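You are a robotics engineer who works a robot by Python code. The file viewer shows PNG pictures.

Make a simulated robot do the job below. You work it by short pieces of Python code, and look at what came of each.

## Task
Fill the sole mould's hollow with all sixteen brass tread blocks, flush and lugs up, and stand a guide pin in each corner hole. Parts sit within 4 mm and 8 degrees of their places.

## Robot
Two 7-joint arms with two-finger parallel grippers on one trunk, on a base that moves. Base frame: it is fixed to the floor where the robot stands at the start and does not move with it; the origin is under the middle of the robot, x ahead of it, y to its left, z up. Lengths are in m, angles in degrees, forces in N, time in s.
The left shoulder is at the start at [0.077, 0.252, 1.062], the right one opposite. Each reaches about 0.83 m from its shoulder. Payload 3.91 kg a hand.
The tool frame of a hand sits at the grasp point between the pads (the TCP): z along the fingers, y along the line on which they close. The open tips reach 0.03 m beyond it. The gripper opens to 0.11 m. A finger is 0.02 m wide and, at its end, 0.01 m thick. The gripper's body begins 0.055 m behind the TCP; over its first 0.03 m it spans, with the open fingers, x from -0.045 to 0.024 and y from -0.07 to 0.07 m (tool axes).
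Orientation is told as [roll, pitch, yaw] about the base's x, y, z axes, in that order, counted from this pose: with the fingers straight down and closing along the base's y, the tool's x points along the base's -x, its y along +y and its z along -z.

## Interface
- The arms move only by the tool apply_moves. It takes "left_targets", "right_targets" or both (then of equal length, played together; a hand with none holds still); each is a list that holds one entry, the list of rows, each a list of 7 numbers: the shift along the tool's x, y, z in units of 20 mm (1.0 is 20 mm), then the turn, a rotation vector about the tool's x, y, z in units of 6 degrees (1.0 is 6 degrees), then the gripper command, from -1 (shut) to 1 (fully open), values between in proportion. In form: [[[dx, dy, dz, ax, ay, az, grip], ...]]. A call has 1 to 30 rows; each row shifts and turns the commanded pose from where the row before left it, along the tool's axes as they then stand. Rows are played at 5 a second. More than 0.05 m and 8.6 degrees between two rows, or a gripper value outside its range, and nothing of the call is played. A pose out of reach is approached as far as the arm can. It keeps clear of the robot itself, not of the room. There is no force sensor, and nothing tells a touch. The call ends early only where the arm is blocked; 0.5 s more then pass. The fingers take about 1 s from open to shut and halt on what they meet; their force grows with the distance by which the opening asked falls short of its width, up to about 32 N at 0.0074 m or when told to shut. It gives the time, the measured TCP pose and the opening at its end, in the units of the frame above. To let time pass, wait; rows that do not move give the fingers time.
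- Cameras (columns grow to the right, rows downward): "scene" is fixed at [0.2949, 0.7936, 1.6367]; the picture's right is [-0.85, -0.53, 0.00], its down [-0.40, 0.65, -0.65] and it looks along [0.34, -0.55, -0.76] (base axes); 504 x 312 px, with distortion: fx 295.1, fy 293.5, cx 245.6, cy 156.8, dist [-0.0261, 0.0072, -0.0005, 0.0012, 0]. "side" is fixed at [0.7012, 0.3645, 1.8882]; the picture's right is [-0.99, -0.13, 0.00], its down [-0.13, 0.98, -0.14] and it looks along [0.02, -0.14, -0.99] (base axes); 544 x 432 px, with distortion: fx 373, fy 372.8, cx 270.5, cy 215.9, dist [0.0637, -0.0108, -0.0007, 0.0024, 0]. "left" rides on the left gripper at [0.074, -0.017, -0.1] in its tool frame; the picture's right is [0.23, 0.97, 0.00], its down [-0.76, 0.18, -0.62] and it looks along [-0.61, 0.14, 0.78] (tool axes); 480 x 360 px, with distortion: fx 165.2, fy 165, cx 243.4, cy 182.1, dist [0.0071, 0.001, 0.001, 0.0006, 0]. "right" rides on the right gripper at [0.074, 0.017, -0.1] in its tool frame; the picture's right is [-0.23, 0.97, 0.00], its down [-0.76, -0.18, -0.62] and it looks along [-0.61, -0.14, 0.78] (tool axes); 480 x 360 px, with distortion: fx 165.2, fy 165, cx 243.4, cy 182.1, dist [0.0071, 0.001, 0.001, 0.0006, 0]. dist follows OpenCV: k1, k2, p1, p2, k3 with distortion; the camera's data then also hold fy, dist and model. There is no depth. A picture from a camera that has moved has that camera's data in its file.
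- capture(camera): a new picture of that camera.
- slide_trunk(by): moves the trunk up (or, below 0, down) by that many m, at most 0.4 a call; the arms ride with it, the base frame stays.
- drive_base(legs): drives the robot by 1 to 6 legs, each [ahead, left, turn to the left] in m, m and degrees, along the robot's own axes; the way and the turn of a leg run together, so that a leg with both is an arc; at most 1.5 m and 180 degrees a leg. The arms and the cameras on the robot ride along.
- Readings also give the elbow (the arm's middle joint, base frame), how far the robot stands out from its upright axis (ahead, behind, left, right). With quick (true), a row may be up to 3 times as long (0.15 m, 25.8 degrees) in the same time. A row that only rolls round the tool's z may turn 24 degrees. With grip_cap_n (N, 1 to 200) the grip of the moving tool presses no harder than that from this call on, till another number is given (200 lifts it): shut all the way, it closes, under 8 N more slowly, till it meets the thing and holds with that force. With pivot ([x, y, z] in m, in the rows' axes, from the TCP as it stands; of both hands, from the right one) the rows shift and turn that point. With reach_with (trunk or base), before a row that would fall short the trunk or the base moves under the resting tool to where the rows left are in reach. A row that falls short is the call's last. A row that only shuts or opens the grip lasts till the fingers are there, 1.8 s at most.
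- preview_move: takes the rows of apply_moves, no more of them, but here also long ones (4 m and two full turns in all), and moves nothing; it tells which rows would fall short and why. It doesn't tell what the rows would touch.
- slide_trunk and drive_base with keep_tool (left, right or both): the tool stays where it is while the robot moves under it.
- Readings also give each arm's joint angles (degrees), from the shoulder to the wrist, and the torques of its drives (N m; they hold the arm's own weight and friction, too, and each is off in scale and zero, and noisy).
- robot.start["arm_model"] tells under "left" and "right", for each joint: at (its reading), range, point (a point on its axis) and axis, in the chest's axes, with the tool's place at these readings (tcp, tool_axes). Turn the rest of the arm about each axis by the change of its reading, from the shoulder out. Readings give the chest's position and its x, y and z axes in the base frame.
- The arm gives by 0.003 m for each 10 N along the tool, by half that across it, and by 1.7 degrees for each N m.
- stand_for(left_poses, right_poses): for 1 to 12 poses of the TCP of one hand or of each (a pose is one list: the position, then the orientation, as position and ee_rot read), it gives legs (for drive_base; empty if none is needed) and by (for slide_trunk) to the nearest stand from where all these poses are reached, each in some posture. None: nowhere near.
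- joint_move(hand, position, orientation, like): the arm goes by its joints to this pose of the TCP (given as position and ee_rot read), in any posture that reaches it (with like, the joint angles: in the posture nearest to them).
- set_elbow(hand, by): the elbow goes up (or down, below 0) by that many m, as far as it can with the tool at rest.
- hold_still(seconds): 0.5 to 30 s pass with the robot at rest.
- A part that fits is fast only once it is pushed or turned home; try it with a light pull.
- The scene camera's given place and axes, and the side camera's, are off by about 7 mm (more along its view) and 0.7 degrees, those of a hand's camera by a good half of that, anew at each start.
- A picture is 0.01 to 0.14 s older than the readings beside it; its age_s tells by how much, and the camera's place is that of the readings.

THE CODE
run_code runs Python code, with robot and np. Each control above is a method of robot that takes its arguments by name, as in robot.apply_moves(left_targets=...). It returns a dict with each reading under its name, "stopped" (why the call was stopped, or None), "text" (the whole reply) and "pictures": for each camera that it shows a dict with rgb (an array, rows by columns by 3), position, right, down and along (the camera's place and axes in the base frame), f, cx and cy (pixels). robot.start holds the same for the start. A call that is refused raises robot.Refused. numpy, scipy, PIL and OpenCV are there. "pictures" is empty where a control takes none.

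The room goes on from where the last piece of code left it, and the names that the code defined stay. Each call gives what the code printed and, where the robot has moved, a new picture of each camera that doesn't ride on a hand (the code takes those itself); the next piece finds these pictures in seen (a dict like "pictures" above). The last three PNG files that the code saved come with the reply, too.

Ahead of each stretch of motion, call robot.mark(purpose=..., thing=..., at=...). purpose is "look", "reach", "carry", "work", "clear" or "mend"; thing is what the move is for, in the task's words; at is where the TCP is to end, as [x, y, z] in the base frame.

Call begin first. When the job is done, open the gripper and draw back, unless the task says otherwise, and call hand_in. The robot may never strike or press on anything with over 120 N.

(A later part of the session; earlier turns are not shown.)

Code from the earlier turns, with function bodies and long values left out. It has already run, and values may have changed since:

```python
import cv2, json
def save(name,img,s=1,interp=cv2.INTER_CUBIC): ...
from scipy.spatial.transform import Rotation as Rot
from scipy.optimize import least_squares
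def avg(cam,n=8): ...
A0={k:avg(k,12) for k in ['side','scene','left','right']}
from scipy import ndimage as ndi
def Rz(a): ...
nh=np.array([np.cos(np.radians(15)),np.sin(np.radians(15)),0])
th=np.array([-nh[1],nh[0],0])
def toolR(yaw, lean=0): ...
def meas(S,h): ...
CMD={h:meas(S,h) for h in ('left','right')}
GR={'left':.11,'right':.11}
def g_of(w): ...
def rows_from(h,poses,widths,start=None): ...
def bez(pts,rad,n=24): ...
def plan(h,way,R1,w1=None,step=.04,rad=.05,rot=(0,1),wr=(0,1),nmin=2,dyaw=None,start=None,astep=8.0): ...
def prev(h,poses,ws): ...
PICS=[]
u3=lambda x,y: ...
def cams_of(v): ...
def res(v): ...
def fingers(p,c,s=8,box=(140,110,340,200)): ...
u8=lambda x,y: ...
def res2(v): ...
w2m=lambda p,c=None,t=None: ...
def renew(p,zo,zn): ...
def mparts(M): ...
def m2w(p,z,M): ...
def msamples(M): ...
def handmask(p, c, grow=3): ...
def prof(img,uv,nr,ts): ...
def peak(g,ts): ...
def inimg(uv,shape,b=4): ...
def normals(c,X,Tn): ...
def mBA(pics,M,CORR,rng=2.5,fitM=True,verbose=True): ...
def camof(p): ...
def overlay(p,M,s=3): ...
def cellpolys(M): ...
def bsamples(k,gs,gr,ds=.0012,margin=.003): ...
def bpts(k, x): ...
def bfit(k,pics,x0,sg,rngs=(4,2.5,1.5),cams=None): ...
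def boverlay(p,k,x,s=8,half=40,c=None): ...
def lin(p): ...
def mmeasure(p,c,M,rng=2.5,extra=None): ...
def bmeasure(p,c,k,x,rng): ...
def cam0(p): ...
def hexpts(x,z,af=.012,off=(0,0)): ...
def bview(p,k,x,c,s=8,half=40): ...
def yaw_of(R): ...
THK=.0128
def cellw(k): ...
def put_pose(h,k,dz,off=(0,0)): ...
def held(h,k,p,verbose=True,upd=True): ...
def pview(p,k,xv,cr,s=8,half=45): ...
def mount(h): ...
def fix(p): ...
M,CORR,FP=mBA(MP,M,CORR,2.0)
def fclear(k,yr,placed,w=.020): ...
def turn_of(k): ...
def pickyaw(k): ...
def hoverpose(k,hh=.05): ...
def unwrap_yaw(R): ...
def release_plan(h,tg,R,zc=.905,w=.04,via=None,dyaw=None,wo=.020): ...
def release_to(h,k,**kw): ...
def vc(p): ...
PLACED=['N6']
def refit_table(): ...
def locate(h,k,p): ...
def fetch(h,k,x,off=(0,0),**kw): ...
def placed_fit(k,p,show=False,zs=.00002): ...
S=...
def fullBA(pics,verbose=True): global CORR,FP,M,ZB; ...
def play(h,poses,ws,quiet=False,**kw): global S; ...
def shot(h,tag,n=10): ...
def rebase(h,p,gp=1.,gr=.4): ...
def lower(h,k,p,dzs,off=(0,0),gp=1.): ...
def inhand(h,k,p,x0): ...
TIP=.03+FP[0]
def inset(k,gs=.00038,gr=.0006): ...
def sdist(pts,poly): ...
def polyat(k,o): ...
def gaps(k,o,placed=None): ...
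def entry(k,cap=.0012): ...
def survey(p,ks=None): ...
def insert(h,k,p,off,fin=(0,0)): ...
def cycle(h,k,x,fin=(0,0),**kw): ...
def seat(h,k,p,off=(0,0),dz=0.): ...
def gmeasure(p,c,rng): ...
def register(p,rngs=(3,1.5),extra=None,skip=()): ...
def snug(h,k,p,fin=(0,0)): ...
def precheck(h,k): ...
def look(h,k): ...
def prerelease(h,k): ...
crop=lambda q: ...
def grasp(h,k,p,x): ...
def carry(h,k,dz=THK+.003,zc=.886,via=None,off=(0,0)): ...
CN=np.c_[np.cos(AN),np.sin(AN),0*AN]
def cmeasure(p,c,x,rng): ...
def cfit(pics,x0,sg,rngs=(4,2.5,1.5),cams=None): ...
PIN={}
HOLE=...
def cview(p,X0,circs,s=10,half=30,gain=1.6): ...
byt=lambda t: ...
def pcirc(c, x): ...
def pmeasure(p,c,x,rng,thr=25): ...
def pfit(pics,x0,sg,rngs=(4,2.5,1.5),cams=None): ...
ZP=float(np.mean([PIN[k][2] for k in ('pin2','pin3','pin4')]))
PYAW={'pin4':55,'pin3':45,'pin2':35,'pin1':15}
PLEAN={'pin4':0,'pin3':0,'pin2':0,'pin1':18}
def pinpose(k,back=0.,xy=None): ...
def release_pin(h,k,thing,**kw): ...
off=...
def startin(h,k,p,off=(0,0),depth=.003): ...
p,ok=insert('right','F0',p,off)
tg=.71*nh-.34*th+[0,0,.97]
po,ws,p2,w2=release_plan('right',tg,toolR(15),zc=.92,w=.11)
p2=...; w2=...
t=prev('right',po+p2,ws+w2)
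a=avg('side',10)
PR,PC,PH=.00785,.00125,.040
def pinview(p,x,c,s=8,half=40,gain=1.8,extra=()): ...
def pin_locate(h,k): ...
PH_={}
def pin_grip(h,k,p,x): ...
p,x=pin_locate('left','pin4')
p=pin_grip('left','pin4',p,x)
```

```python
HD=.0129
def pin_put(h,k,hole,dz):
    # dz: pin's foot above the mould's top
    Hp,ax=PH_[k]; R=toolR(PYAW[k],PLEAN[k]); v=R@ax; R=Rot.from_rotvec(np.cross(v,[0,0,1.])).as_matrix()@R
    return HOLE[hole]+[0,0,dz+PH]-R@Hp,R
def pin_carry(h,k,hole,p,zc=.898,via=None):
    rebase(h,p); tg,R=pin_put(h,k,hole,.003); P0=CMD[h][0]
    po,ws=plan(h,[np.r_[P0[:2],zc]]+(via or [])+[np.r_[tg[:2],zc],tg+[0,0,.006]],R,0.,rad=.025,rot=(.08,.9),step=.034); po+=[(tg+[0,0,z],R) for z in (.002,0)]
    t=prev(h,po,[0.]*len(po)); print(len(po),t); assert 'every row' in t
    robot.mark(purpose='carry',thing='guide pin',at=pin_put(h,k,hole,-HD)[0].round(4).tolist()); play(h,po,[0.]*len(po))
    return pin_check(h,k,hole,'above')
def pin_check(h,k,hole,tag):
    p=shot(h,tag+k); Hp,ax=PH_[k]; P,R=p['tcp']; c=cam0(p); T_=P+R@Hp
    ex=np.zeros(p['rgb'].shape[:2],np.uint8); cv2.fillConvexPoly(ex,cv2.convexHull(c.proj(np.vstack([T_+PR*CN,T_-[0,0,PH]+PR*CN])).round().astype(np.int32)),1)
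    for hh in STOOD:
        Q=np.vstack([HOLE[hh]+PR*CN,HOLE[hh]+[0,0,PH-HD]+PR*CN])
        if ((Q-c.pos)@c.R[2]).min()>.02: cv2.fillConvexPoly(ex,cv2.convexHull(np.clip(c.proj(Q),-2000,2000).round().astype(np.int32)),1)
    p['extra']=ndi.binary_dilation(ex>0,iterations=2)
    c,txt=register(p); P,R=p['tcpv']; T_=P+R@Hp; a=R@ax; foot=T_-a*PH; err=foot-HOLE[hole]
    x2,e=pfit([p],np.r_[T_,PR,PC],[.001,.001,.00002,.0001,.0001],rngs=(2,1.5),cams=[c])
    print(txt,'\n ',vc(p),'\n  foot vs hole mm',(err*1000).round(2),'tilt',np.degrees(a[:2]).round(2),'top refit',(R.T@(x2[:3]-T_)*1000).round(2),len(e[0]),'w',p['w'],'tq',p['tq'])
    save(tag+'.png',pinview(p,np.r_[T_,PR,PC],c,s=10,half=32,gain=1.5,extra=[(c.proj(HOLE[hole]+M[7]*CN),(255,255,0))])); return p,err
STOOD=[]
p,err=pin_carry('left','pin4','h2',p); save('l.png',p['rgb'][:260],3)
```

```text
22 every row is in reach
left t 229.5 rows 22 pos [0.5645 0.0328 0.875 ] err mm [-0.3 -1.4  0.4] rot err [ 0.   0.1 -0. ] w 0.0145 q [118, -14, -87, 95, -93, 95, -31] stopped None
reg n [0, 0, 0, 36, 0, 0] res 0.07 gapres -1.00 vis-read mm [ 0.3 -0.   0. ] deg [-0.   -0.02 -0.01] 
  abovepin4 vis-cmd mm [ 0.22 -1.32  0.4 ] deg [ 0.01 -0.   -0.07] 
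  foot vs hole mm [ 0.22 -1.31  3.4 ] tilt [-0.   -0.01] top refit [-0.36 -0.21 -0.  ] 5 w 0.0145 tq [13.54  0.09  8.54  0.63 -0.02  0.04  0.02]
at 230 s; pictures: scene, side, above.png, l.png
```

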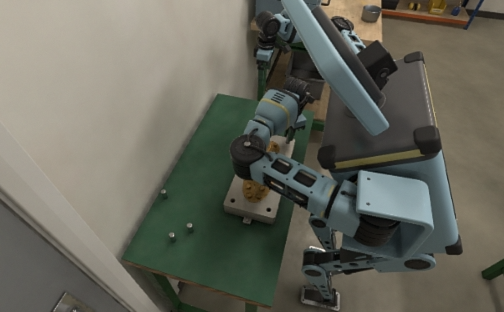

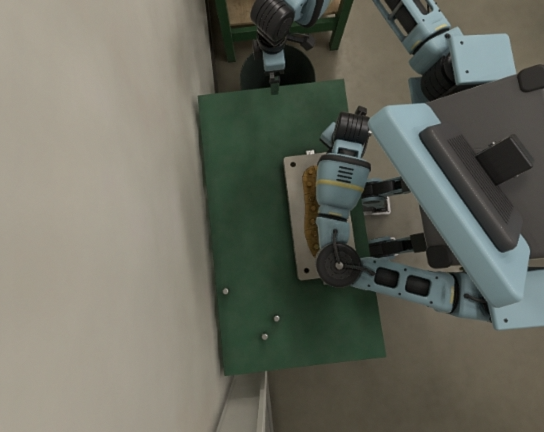

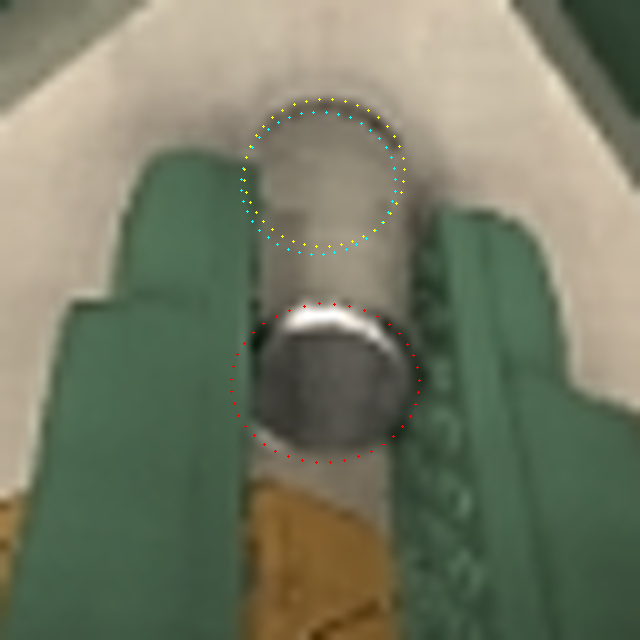

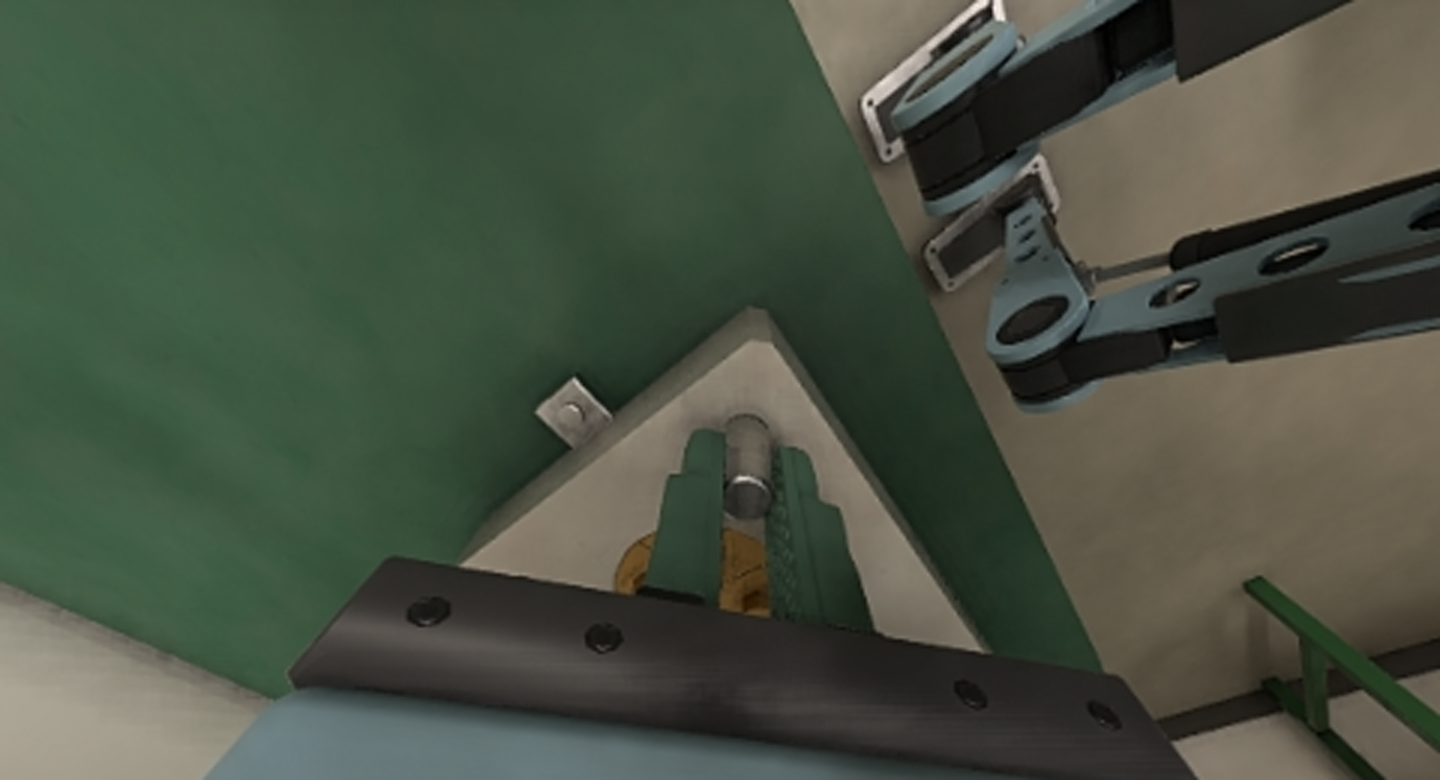

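```python
def pin_insert(h,k,hole,p):
    rebase(h,p,.85); po=[pin_put(h,k,hole,z) for z in (.002,.0006,-.0015,-.004)]; play(h,po,[0.]*4)
    p,err=pin_check(h,k,hole,'in')
    if err[2]>-.0025: print('NOT IN'); return p,False
    rebase(h,p,.5); po=[pin_put(h,k,hole,z) for z in (-.007,-.010,-.012,-HD-.0003)]; play(h,po,[0.]*4)
    p,err=pin_check(h,k,hole,'down'); return p,err[2]<-HD+.0015
p,ok=pin_insert('left','pin4','h2',p); print(ok)
```

```text
left t 230.6 rows 4 pos [0.5648 0.036  0.8667] err mm [-0.   1.8 -0.9] rot err [ 0.   0.1 -0. ] w 0.0145 q [118, -14, -88, 95, -94, 94, -31] stopped None
reg n [0, 0, 0, 34, 0, 0] res 0.07 gapres -1.00 vis-read mm [ 0.9 -0.5 -0.1] deg [-0.03 -0.06 -0.05] 
  inpin4 vis-cmd mm [ 0.19  0.45 -0.51] deg [-0.06 -0.04 -0.09] 
  foot vs hole mm [ 0.22  0.4  -4.51] tilt [-0.04  0.06] top refit [-0.45 -0.21 -0.  ] 5 w 0.0145 tq [13.35 -0.53  8.65  0.22 -0.07  0.15  0.03]
left t 231.6 rows 4 pos [0.5652 0.0352 0.8586] err mm [0.4 1.  0.2] rot err [ 0.   0.1 -0. ] w 0.0145 q [117, -14, -88, 95, -95, 93, -31] stopped None
reg n [0, 0, 0, 31, 0, 0] res 0.06 gapres -1.00 vis-read mm [-0.3 -0.7 -0.3] deg [-0.06  0.02  0.  ] 
  downpin4 vis-cmd mm [0.24 0.27 0.28] deg [-0.05  0.04 -0.05] 
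  foot vs hole mm [  0.2    0.22 -12.92] tilt [0.04 0.05] top refit [-0.39 -0.2  -0.  ] 5 w 0.0145 tq [13.39 -1.03  8.37  0.55  0.    0.07  0.07]
True
at 232 s; pictures: scene, side, in.png, down.png
```

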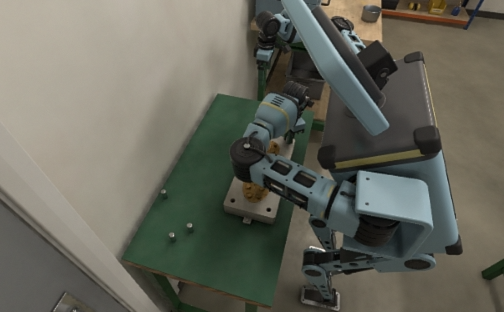

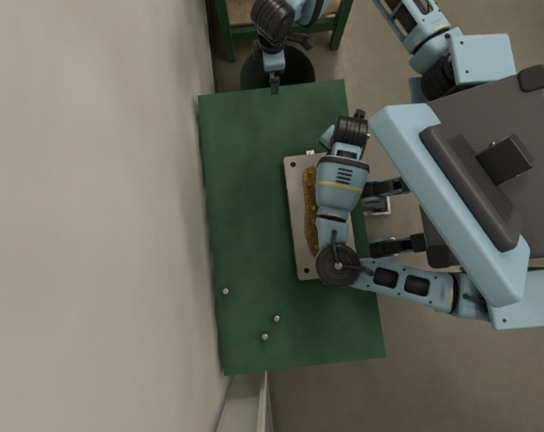

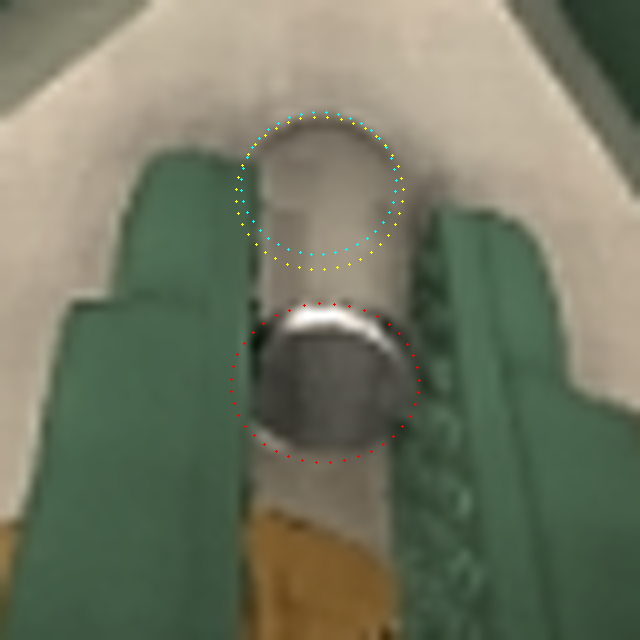

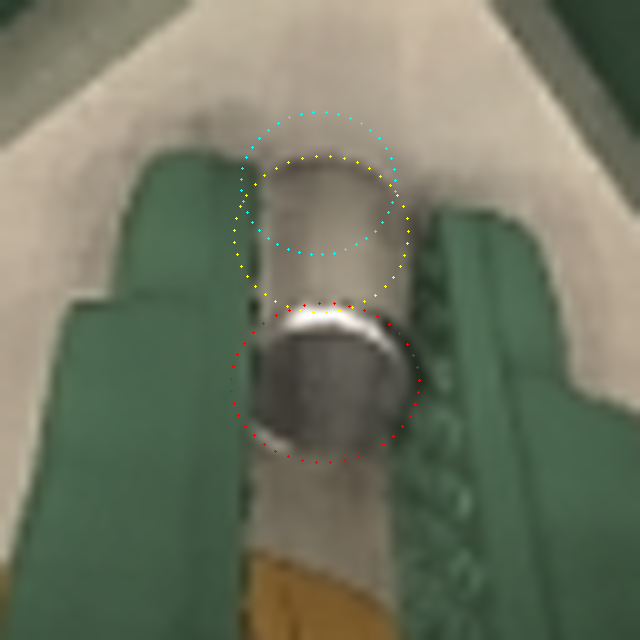

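```python
STOOD.append('h2'); PYAW['pin3']=45
release_pin('left','pin3','guide pin',wo=.028,zc=.918)
p,x=pin_locate('left','pin3'); p=pin_grip('left','pin3',p,x); assert .0135<p['w']<.0162
p,err=pin_carry('left','pin3','h1',p); save('l.png',p['rgb'][:260],3)
```

```text
20 every row is in reach
left t 236.4 rows 19 pos [0.6905 0.562  0.8804] err mm [-1.5  0.7  1.9] rot err [-0.1 -0.1  0.4] w 0.0399 q [116, 49, -79, 87, -94, 96, -112] stopped None
reg n [0, 0, 0, 0, 0, 0] res -1.00 gapres -1.00 vis-read mm [0. 0. 0.] deg [0. 0. 0.] 
  hoverpin3 vis-cmd mm [-1.61  0.77  2.28] deg [-0.11 -0.12  0.38] 
  pin3 [0.69193 0.56023 0.81843 0.00766 0.00125] moved [-0.05 -1.06] 40 0.13
left t 238.1 rows 5 pos [0.6911 0.5606 0.8296] err mm [-0.8  0.4 -0.9] rot err [-0.1  0.1 -0. ] w 0.0148 q [111, 48, -80, 86, -98, 91, -113] stopped None
reg n [0, 0, 0, 0, 0, 0] res -1.00 gapres -1.00 vis-read mm [0. 0. 0.] deg [0. 0. 0.] 
  grippin3 vis-cmd mm [-0.46  0.1  -0.75] deg [-0.09  0.13 -0.01] 
  pin top in hand mm [-1.08 -0.04 11.27] expected [-0.28 -0.1  11.27] n 11 0.12 w 0.0148
21 every row is in reach
left t 242.6 rows 21 pos [0.6798 0.0624 0.8759] err mm [ 0.  -1.4  0.3] rot err [-0.1  0.   0. ] w 0.0146 q [118, -14, -84, 74, -96, 95, -63] stopped None
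reg n [0, 0, 16, 59, 0, 36] res 0.07 gapres 0.08 vis-read mm [ 1.1  0.2 -0.2] deg [ 0.03 -0.11  0.02] 
  abovepin3 vis-cmd mm [ 1.57 -1.28  0.15] deg [ 0.01 -0.14  0.  ] 
  foot vs hole mm [ 1.69 -1.27  3.15] tilt [-0.14 -0.01] top refit [-0.29  0.06 -0.  ] 9 w 0.0146 tq [15.91 -1.07  7.76  0.77 -0.07  0.09  0.02]
at 243 s; pictures: scene, side, a.png, above.png, l.png
```

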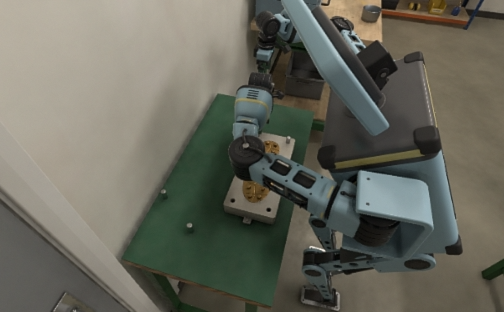

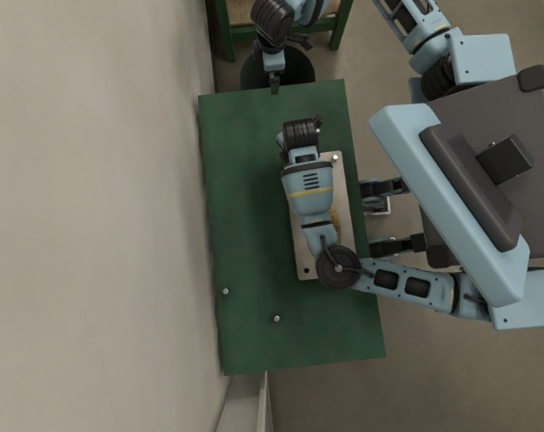

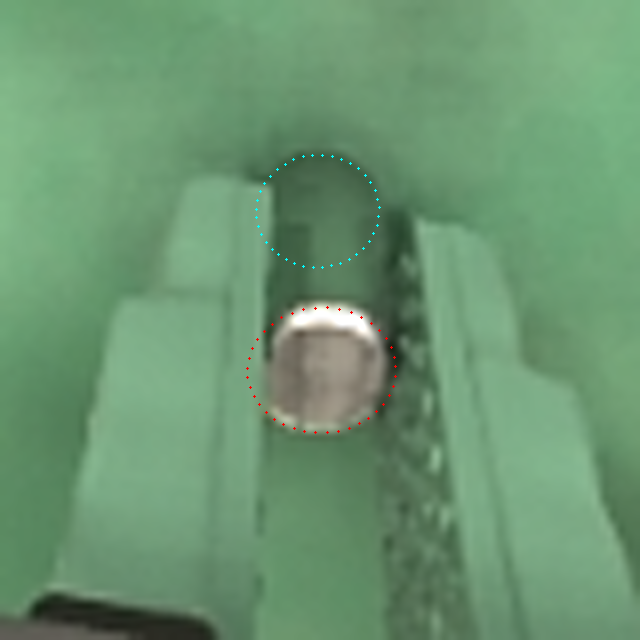

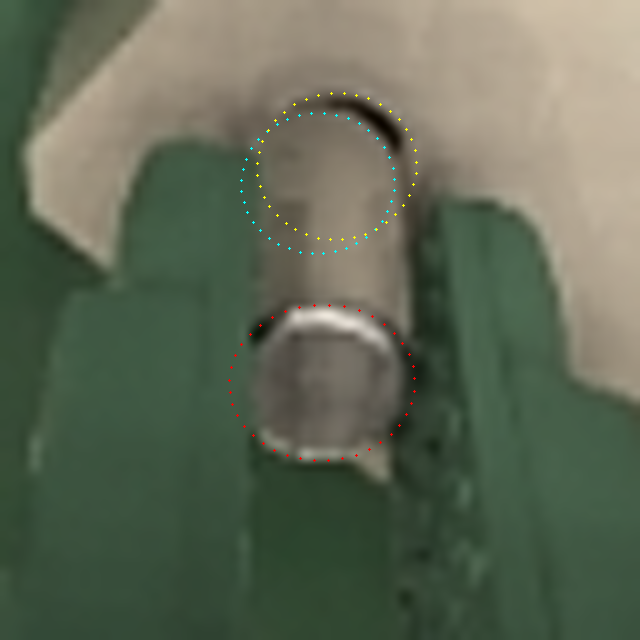

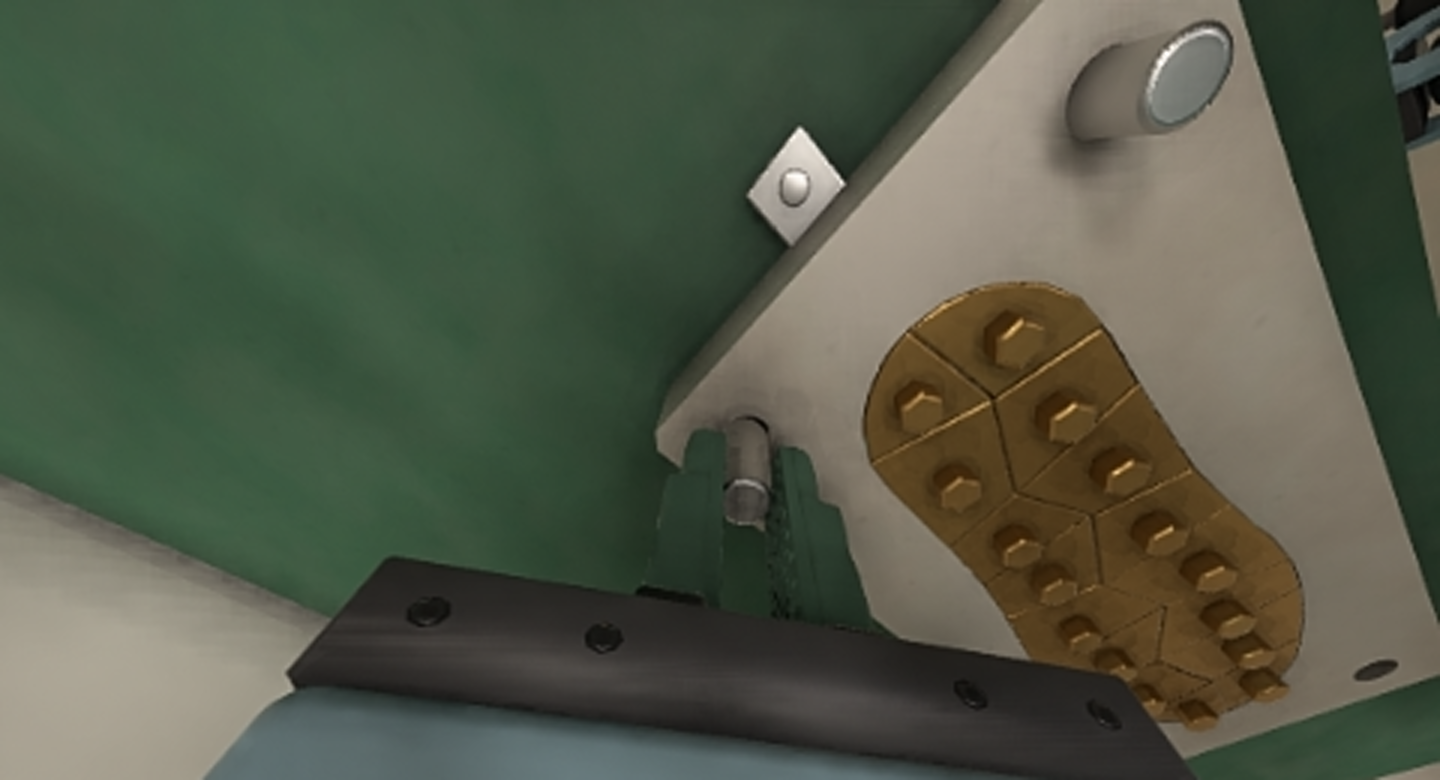

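```python
PH_['pin3'][0][0]+=.0003
p,ok=pin_insert('left','pin3','h1',p); print(ok)
if ok:
    STOOD.append('h1'); release_pin('left','pin2','guide pin',wo=.028,zc=.918)
    p,x=pin_locate('left','pin2'); p=pin_grip('left','pin2',p,x); assert .0135<p['w']<.0162
    PH_['pin2'][0][0]+=.0002
    p,err=pin_carry('left','pin2','h4',p); save('l.png',p['rgb'][:260],3)
```

```text
left t 243.7 rows 4 pos [0.6799 0.0647 0.8682] err mm [-0.1  0.7 -0.4] rot err [-0.1  0.   0. ] w 0.0146 q [117, -13, -85, 74, -96, 95, -63] stopped None
reg n [0, 0, 16, 53, 0, 35] res 0.09 gapres 0.10 vis-read mm [ 0.7 -0.7  0. ] deg [ 0.01 -0.06  0.01] 
  inpin3 vis-cmd mm [ 0.53 -0.12 -0.59] deg [ 0.03 -0.05  0.01] 
  foot vs hole mm [ 0.58 -0.09 -4.59] tilt [-0.05 -0.03] top refit [-0.72 -0.18 -0.  ] 7 w 0.0146 tq [15.89 -0.37  7.95  0.97  0.02  0.11  0.1 ]
left t 244.7 rows 4 pos [0.68   0.0655 0.86  ] err mm [0.  1.5 0.6] rot err [-0.1  0.   0. ] w 0.0146 q [116, -13, -86, 74, -97, 94, -63] stopped None
reg n [0, 0, 13, 45, 0, 18] res 0.06 gapres 0.07 vis-read mm [ 0.  -1.  -0.1] deg [-0.05 -0.01  0.03] 
  downpin3 vis-cmd mm [0.34 0.17 0.48] deg [-0.01 -0.06  0.02] 
  foot vs hole mm [  0.39   0.15 -12.72] tilt [-0.06  0.01] top refit [-0.65 -0.18 -0.  ] 10 w 0.0146 tq [15.18 -1.27  7.38  0.17  0.15  0.05  0.02]
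True
18 every row is in reach
left t 249.0 rows 17 pos [0.6636 0.5078 0.8791] err mm [-2.6 -0.3  0.6] rot err [0.2 0.3 0.1] w 0.0405 q [115, 49, -79, 98, -94, 96, -111] stopped None
reg n [0, 0, 0, 0, 0, 0] res -1.00 gapres -1.00 vis-read mm [0. 0. 0.] deg [0. 0. 0.] 
  hoverpin2 vis-cmd mm [-2.14 -0.47  0.87] deg [0.15 0.23 0.07] 
  pin2 [0.66599 0.50718 0.81843 0.00779 0.00125] moved [-0.2  -0.91] 40 0.09
left t 250.6 rows 5 pos [0.6679 0.5076 0.8302] err mm [ 1.9  0.4 -0.3] rot err [0.3 0.3 0.1] w 0.0147 q [110, 48, -81, 97, -98, 91, -112] stopped None
reg n [0, 0, 0, 0, 0, 0] res -1.00 gapres -1.00 vis-read mm [0. 0. 0.] deg [0. 0. 0.] 
  grippin2 vis-cmd mm [1.45 0.35 0.42] deg [0.2  0.28 0.11] 
  pin top in hand mm [ 0.11  0.28 12.44] expected [ 1.37 -0.1  12.45] n 10 0.14 w 0.0147
14 every row is in reach
left t 254.0 rows 14 pos [0.4849 0.3347 0.8757] err mm [-0.4  1.1 -1.1] rot err [0.  0.1 0.1] w 0.0003 q [114, 43, -80, 142, -91, 97, -61] stopped None
reg n [0, 0, 0, 33, 0, 51] res 0.11 gapres 0.18 vis-read mm [ 0.1 -0.1 -0.2] deg [-0.02  0.    0.03] 
  abovepin2 vis-cmd mm [-0.58  1.13 -0.59] deg [-0.06  0.07  0.11] 
  foot vs hole mm [-0.64  1.07  2.41] tilt [0.07 0.06] top refit [0. 0. 0.] 0 w 0.0003 tq [12.25  0.57  5.76 -0.48  0.06  0.12  0.15]
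at 254 s; pictures: scene, side, a.png, above.png, l.png
```

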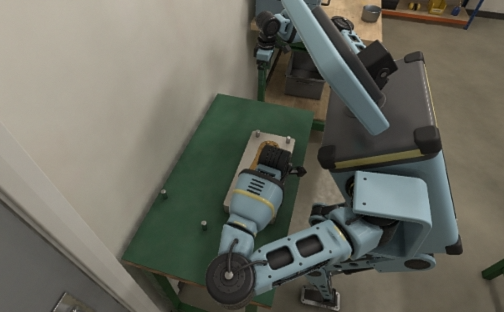

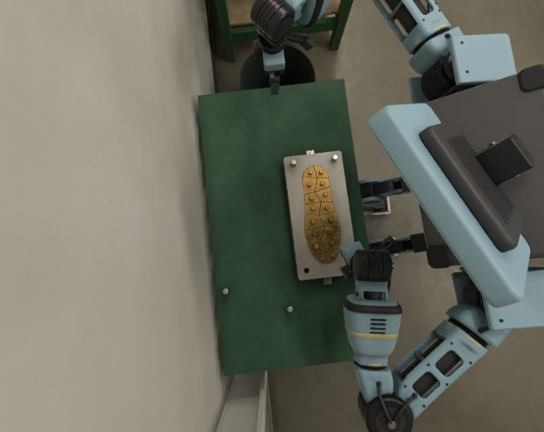

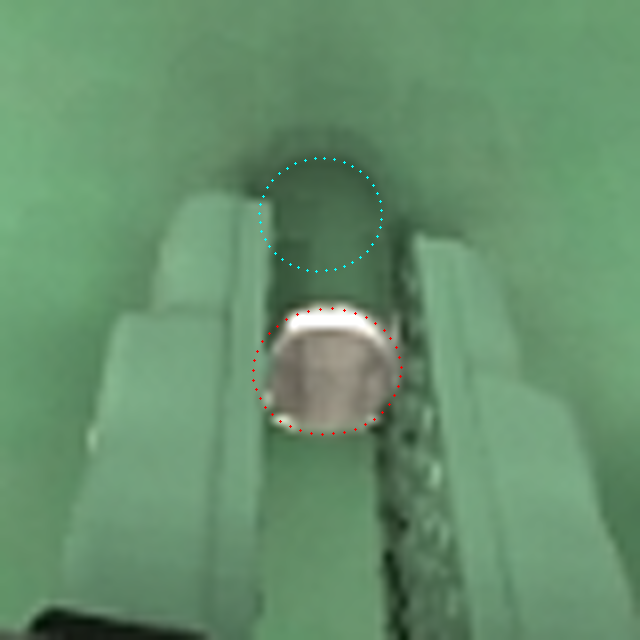

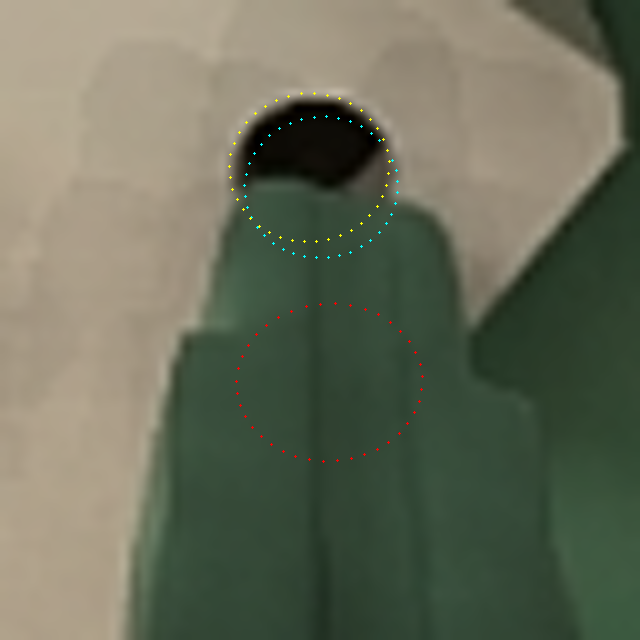

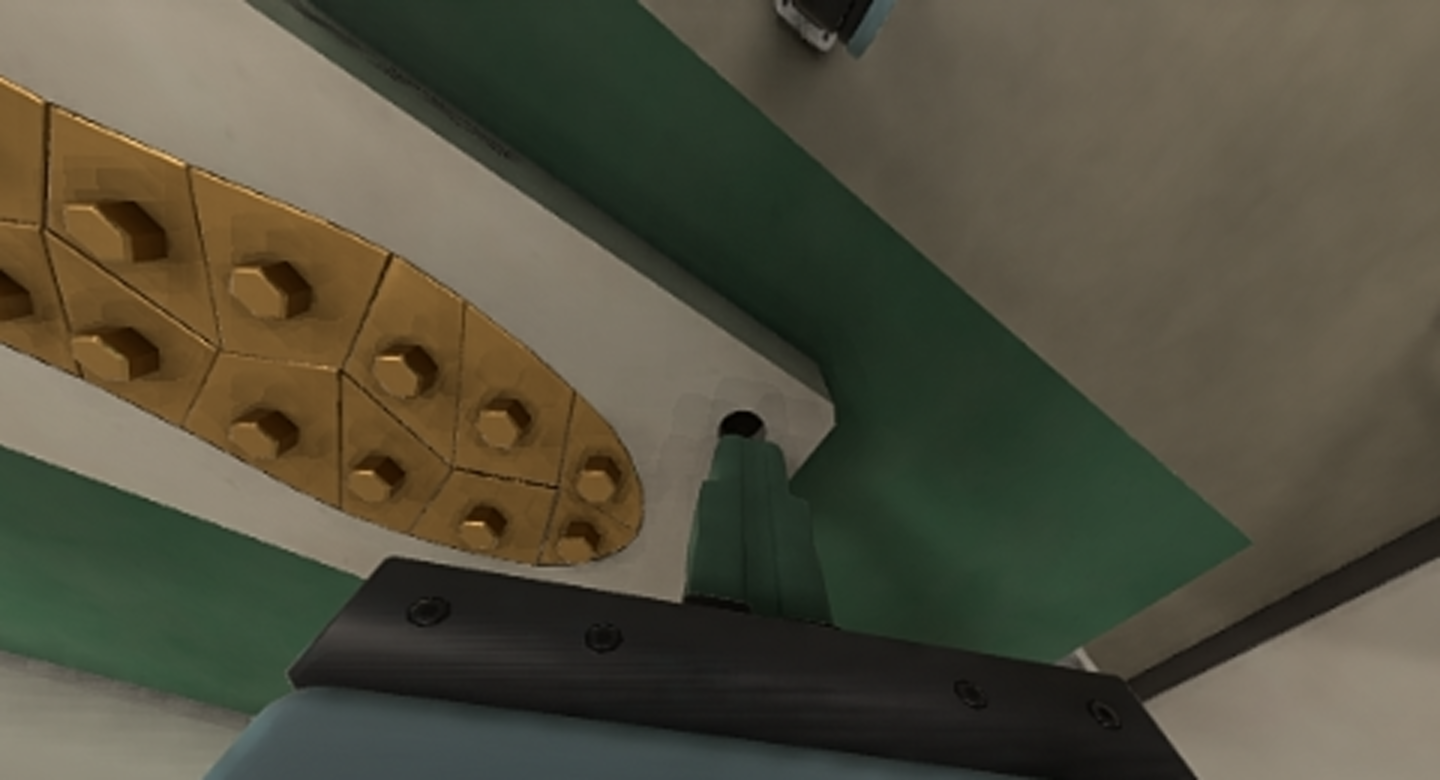

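```python
a=avg('side',10); a['h']='side'; cs_=camof({**a,'d':A0['side']['d']})
g=a['f32'][303:316,284:297,2]; g=np.clip(g-np.median(g)-25,0,None); yy,xx=np.mgrid[303:316,284:297]; uv=np.array([(g*xx).sum(),(g*yy).sum()])/g.sum()
X=cs_.onz(uv,ZP); print(uv,X,X@nh,X@th)
b=avg('scene',8); b['h']='scene'; print('scene px',camof({**b,'d':A0['scene']['d']}).proj(X)); save('s.png',b['rgb'][205:245,185:225],12)
PIN['pin2']=np.r_[X[:2],ZP,PR,PC]
tg,R=pinpose('pin2',.048); P0=CMD['left'][0]
po,ws=plan('left',[np.r_[P0[:2],.905],np.r_[tg[:2],.905],tg],R,.04,rad=.035,wr=(.15,.8)); t=prev('left',po,ws); print(t); assert 'every row' in t
robot.mark(purpose='mend',thing='guide pin',at=pinpose('pin2')[0].round(4).tolist()); play('left',po,ws)
p=shot('left','seekpin2'); c,txt=register(p); x,e=pfit([p],PIN['pin2'],[.004,.004,.00002,.0002,.0001],rngs=(5,3,1.5),cams=[c]); print(txt,x.round(4),len(e[0]),np.median(np.abs(e[0])))
save('h.png',pinview(p,x,c)); save('l.png',p['rgb'][:260],3)
```

```text
[289.78404945 308.46382155] [0.63233788 0.47642937 0.81843336] 0.7341004843921504 0.2965343476704475
scene px [203.86188174 222.18002118]
every row is in reach
left t 256.0 rows 8 pos [0.6332 0.4768 0.8782] err mm [ 0.9  0.4 -0.3] rot err [0.1 0.1 0. ] w 0.0401 q [116, 51, -80, 109, -92, 96, -103] stopped None
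reg n [0, 0, 2, 10, 0, 0] res 0.04 gapres -1.00 vis-read mm [-0.6 -0.2 -0.1] deg [-0.01  0.06 -0.02] [0.6333 0.4779 0.8184 0.0077 0.0013] 40 0.16117093724306064
at 256 s; pictures: scene, side, s.png, h.png, l.png
```

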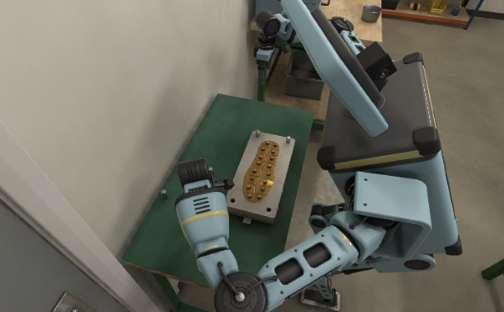

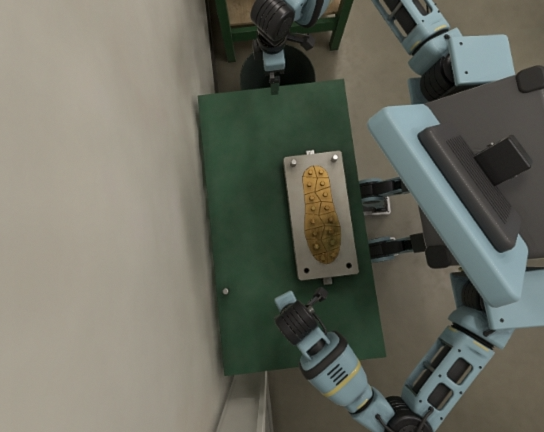

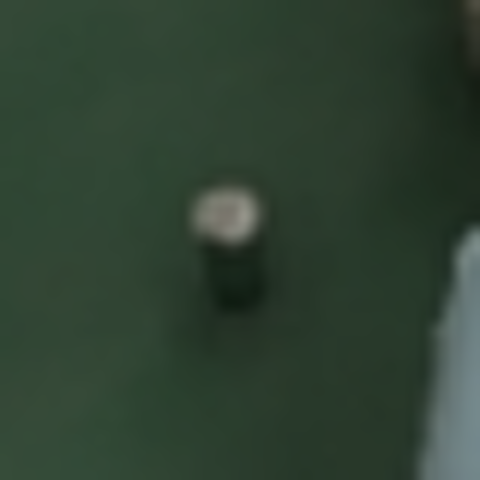

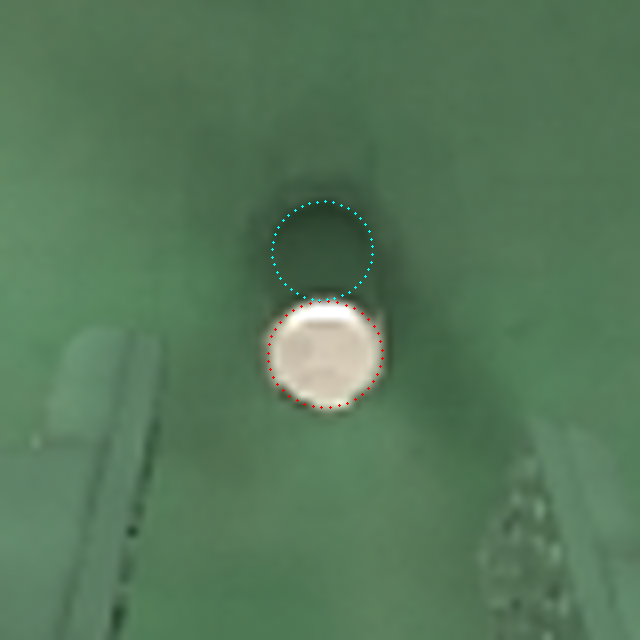

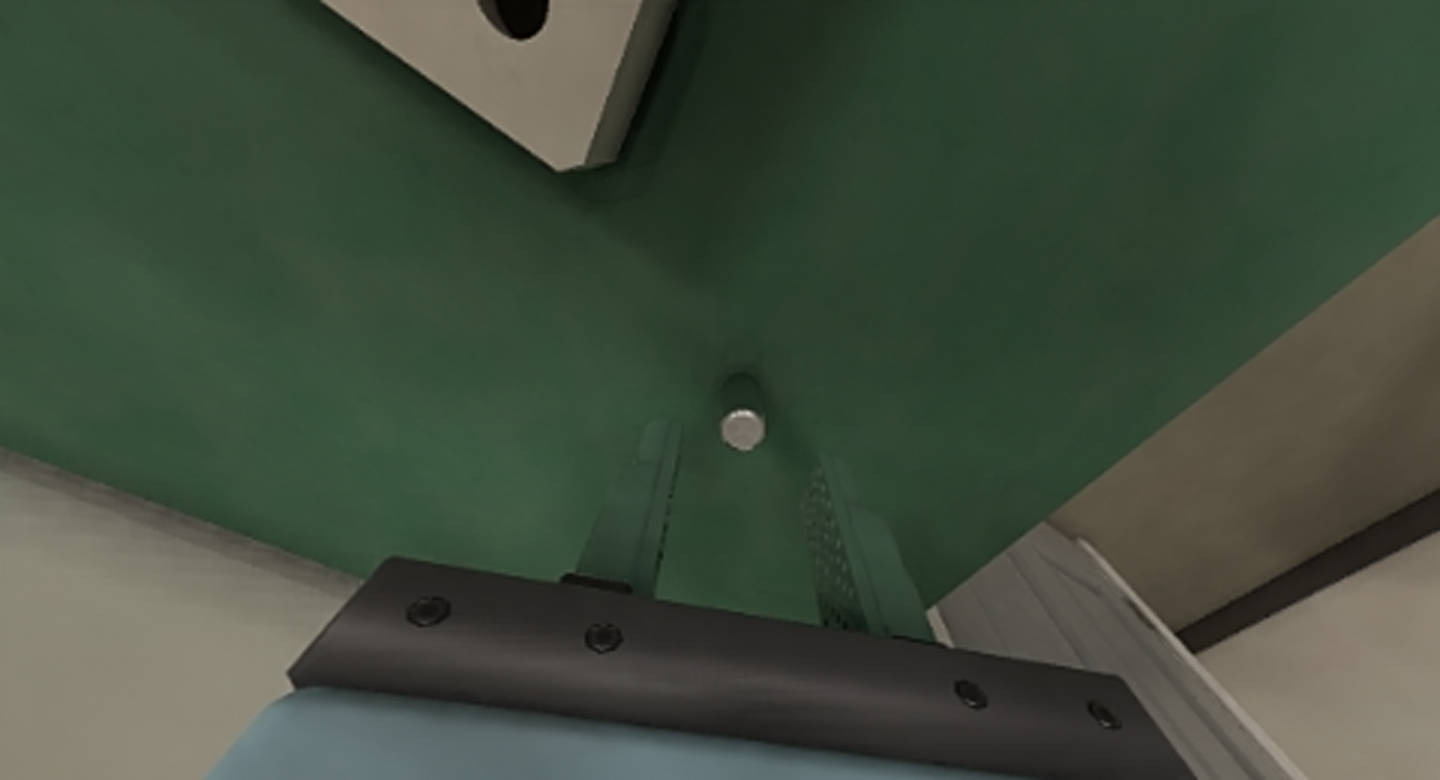

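```python
PIN['pin2']=x; p=pin_grip('left','pin2',p,x); assert .0135<p['w']<.0162; PH_['pin2'][0][0]+=.0002
def pin_carry_low(h,k,hole,p,vias):
    rebase(h,p); tg,R=pin_put(h,k,hole,.003); P0=CMD[h][0]; Hp,ax=PH_[k]; o=tg-(HOLE[hole]+[0,0,.003])
    way=[P0+[0,0,.012]]+[n*nh+t*th+[0,0,z]+o for n,t,z in vias]+[tg+[0,0,.007],tg+[0,0,.002]]
    po,ws=plan(h,way,R,0.,rad=.03,rot=(.08,.9),step=.017); po+=[(tg,R)]
    print([tuple(np.round([(q[0]-o)@nh,(q[0]-o)@th,(q[0]-o)[2]],3).tolist()) for q in po])
    for q in po:
        f=q[0]-o; m_=np.abs(w2m(f,M[:2],np.degrees(M[2])))-M[8:10]
        assert m_.max()>.016 or f[2]>M[3]+.0025
    t=prev(h,po,[0.]*len(po)); print(len(po),t); assert 'every row' in t
    robot.mark(purpose='carry',thing='guide pin',at=pin_put(h,k,hole,-HD)[0].round(4).tolist()); play(h,po,[0.]*len(po))
    return pin_check(h,k,hole,'above')
p,err=pin_carry_low('left','pin2','h4',p,[(.66,.29,.795),(.595,.258,.832)])
```

```text
left t 257.6 rows 5 pos [0.634  0.4783 0.8296] err mm [ 0.7  0.4 -0.9] rot err [-0.4 -0.1 -0.1] w 0.0146 q [111, 51, -82, 108, -97, 91, -104] stopped None
reg n [0, 0, 0, 6, 0, 0] res 0.07 gapres -1.00 vis-read mm [-0.2 -0.  -0.1] deg [ 0.    0.01 -0.01] 
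  grippin2 vis-cmd mm [-0.16  0.1  -0.55] deg [-0.29 -0.13  0.  ] 
  pin top in hand mm [-0.41 -0.27 11.47] expected [-0.08 -0.1  11.47] n 10 0.16 w 0.0146
[(0.735, 0.298, 0.784), (0.724, 0.296, 0.79), (0.707, 0.295, 0.792), (0.691, 0.293, 0.793), (0.674, 0.291, 0.795), (0.658, 0.287, 0.799), (0.644, 0.282, 0.805), (0.63, 0.275, 0.812), (0.617, 0.269, 0.82), (0.604, 0.26, 0.826), (0.591, 0.249, 0.83), (0.581, 0.237, 0.832), (0.572, 0.223, 0.832), (0.563, 0.209, 0.831), (0.556, 0.199, 0.83), (0.555, 0.197, 0.826), (0.555, 0.197, 0.824)]
17 every row is in reach
left t 261.5 rows 17 pos [0.4844 0.3334 0.8757] err mm [-0.1 -0.5 -0.1] rot err [-0.1 -0.  -0.1] w 0.0145 q [113, 44, -80, 143, -91, 97, -62] stopped None
reg n [0, 0, 0, 33, 0, 51] res 0.15 gapres 0.19 vis-read mm [ 0.9  0.9 -0.1] deg [ 0.08 -0.04  0.08] 
  abovepin2 vis-cmd mm [-0.12  0.96  0.35] deg [ 0.06 -0.04  0.01] 
  foot vs hole mm [-0.09  1.02  3.35] tilt [-0.04 -0.06] top refit [0. 0. 0.] 0 w 0.0145 tq [11.85  0.85  5.91  0.39 -0.06  0.13  0.17]
at 261 s; pictures: scene, side, a.png, above.png
```

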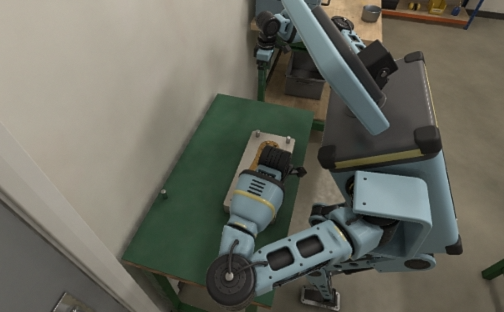

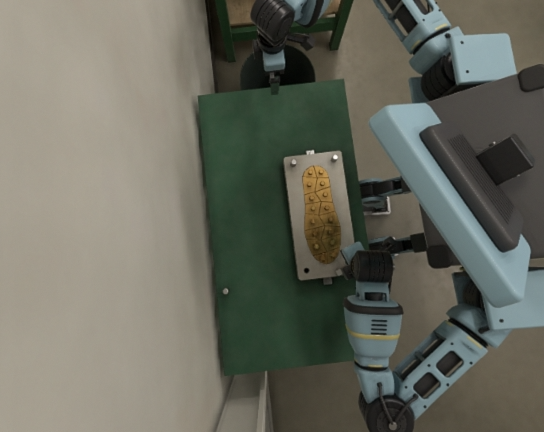

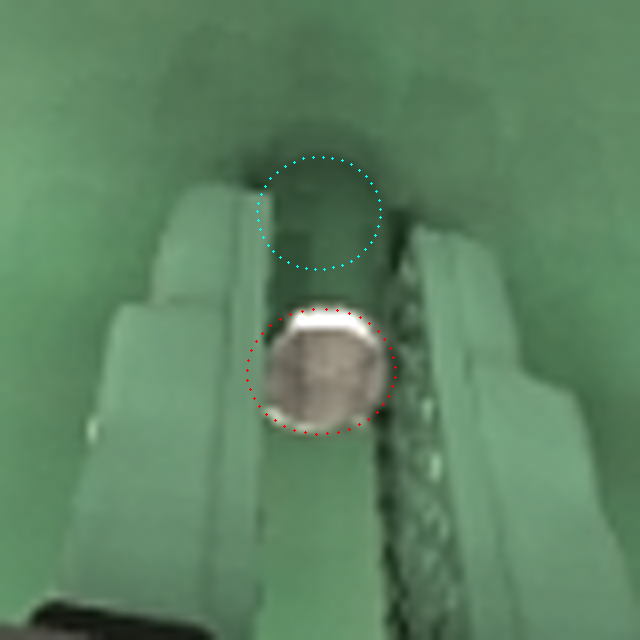

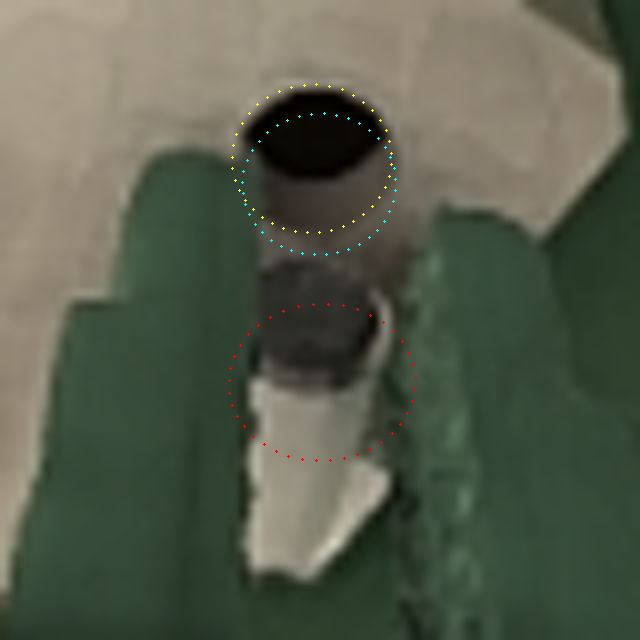

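```python
p=shot('left','tiltpin2',24); c,txt=register(p); print(S['text'])
save('l.png',p['rgb'][:260],3)
save('z.png',np.clip(p['f32'][125:200,215:285]*2.2,0,255).astype(np.uint8),14)
b=avg('scene',10); save('s.png',b['rgb'][150:250,210:310],8)
```

```text
time: 261.5
left_position: [0.4844, 0.3334, 0.8757]
left_ee_rot: [-0.4, 0.1, 34.9]
left_width: 0.0145
left_joint angles: [113.4, 43.6, -80.5, 142.9, -91.2, 96.8, -61.6]
left_joint torques: [11.85, 0.85, 5.91, 0.39, -0.06, 0.13, 0.17]
left_elbow: [0.4197, 0.6348, 1.0288]
right_position: [0.7741, -0.1459, 0.9707]
right_ee_rot: [0.1, 0.0, 15.2]
right_width: 0.1096
right_joint angles: [130.8, 69.0, -83.7, 107.0, 97.4, -102.5, 39.1]
right_joint torques: [15.16, -3.31, 9.11, 0.49, -0.2, -0.07, -0.02]
right_elbow: [0.5767, -0.3737, 1.0905]
left joints allow a turn about the tool's z of: [110.0, -230.0]
trunk travel left (down, up): [-0.325, 0.189]
robot x, y, heading: [0.2149, 0.1032, 15.3]
stands out: [0.525, 0.311, 0.528, 0.621]
chest position: [0.2746, 0.1179, 1.0741]
chest axes: [[0.8166, 0.2228, -0.5325], [-0.2633, 0.9647, 0.0], [0.5137, 0.1402, 0.8464]]
at 261 s; pictures: l.png, z.png, s.png
```

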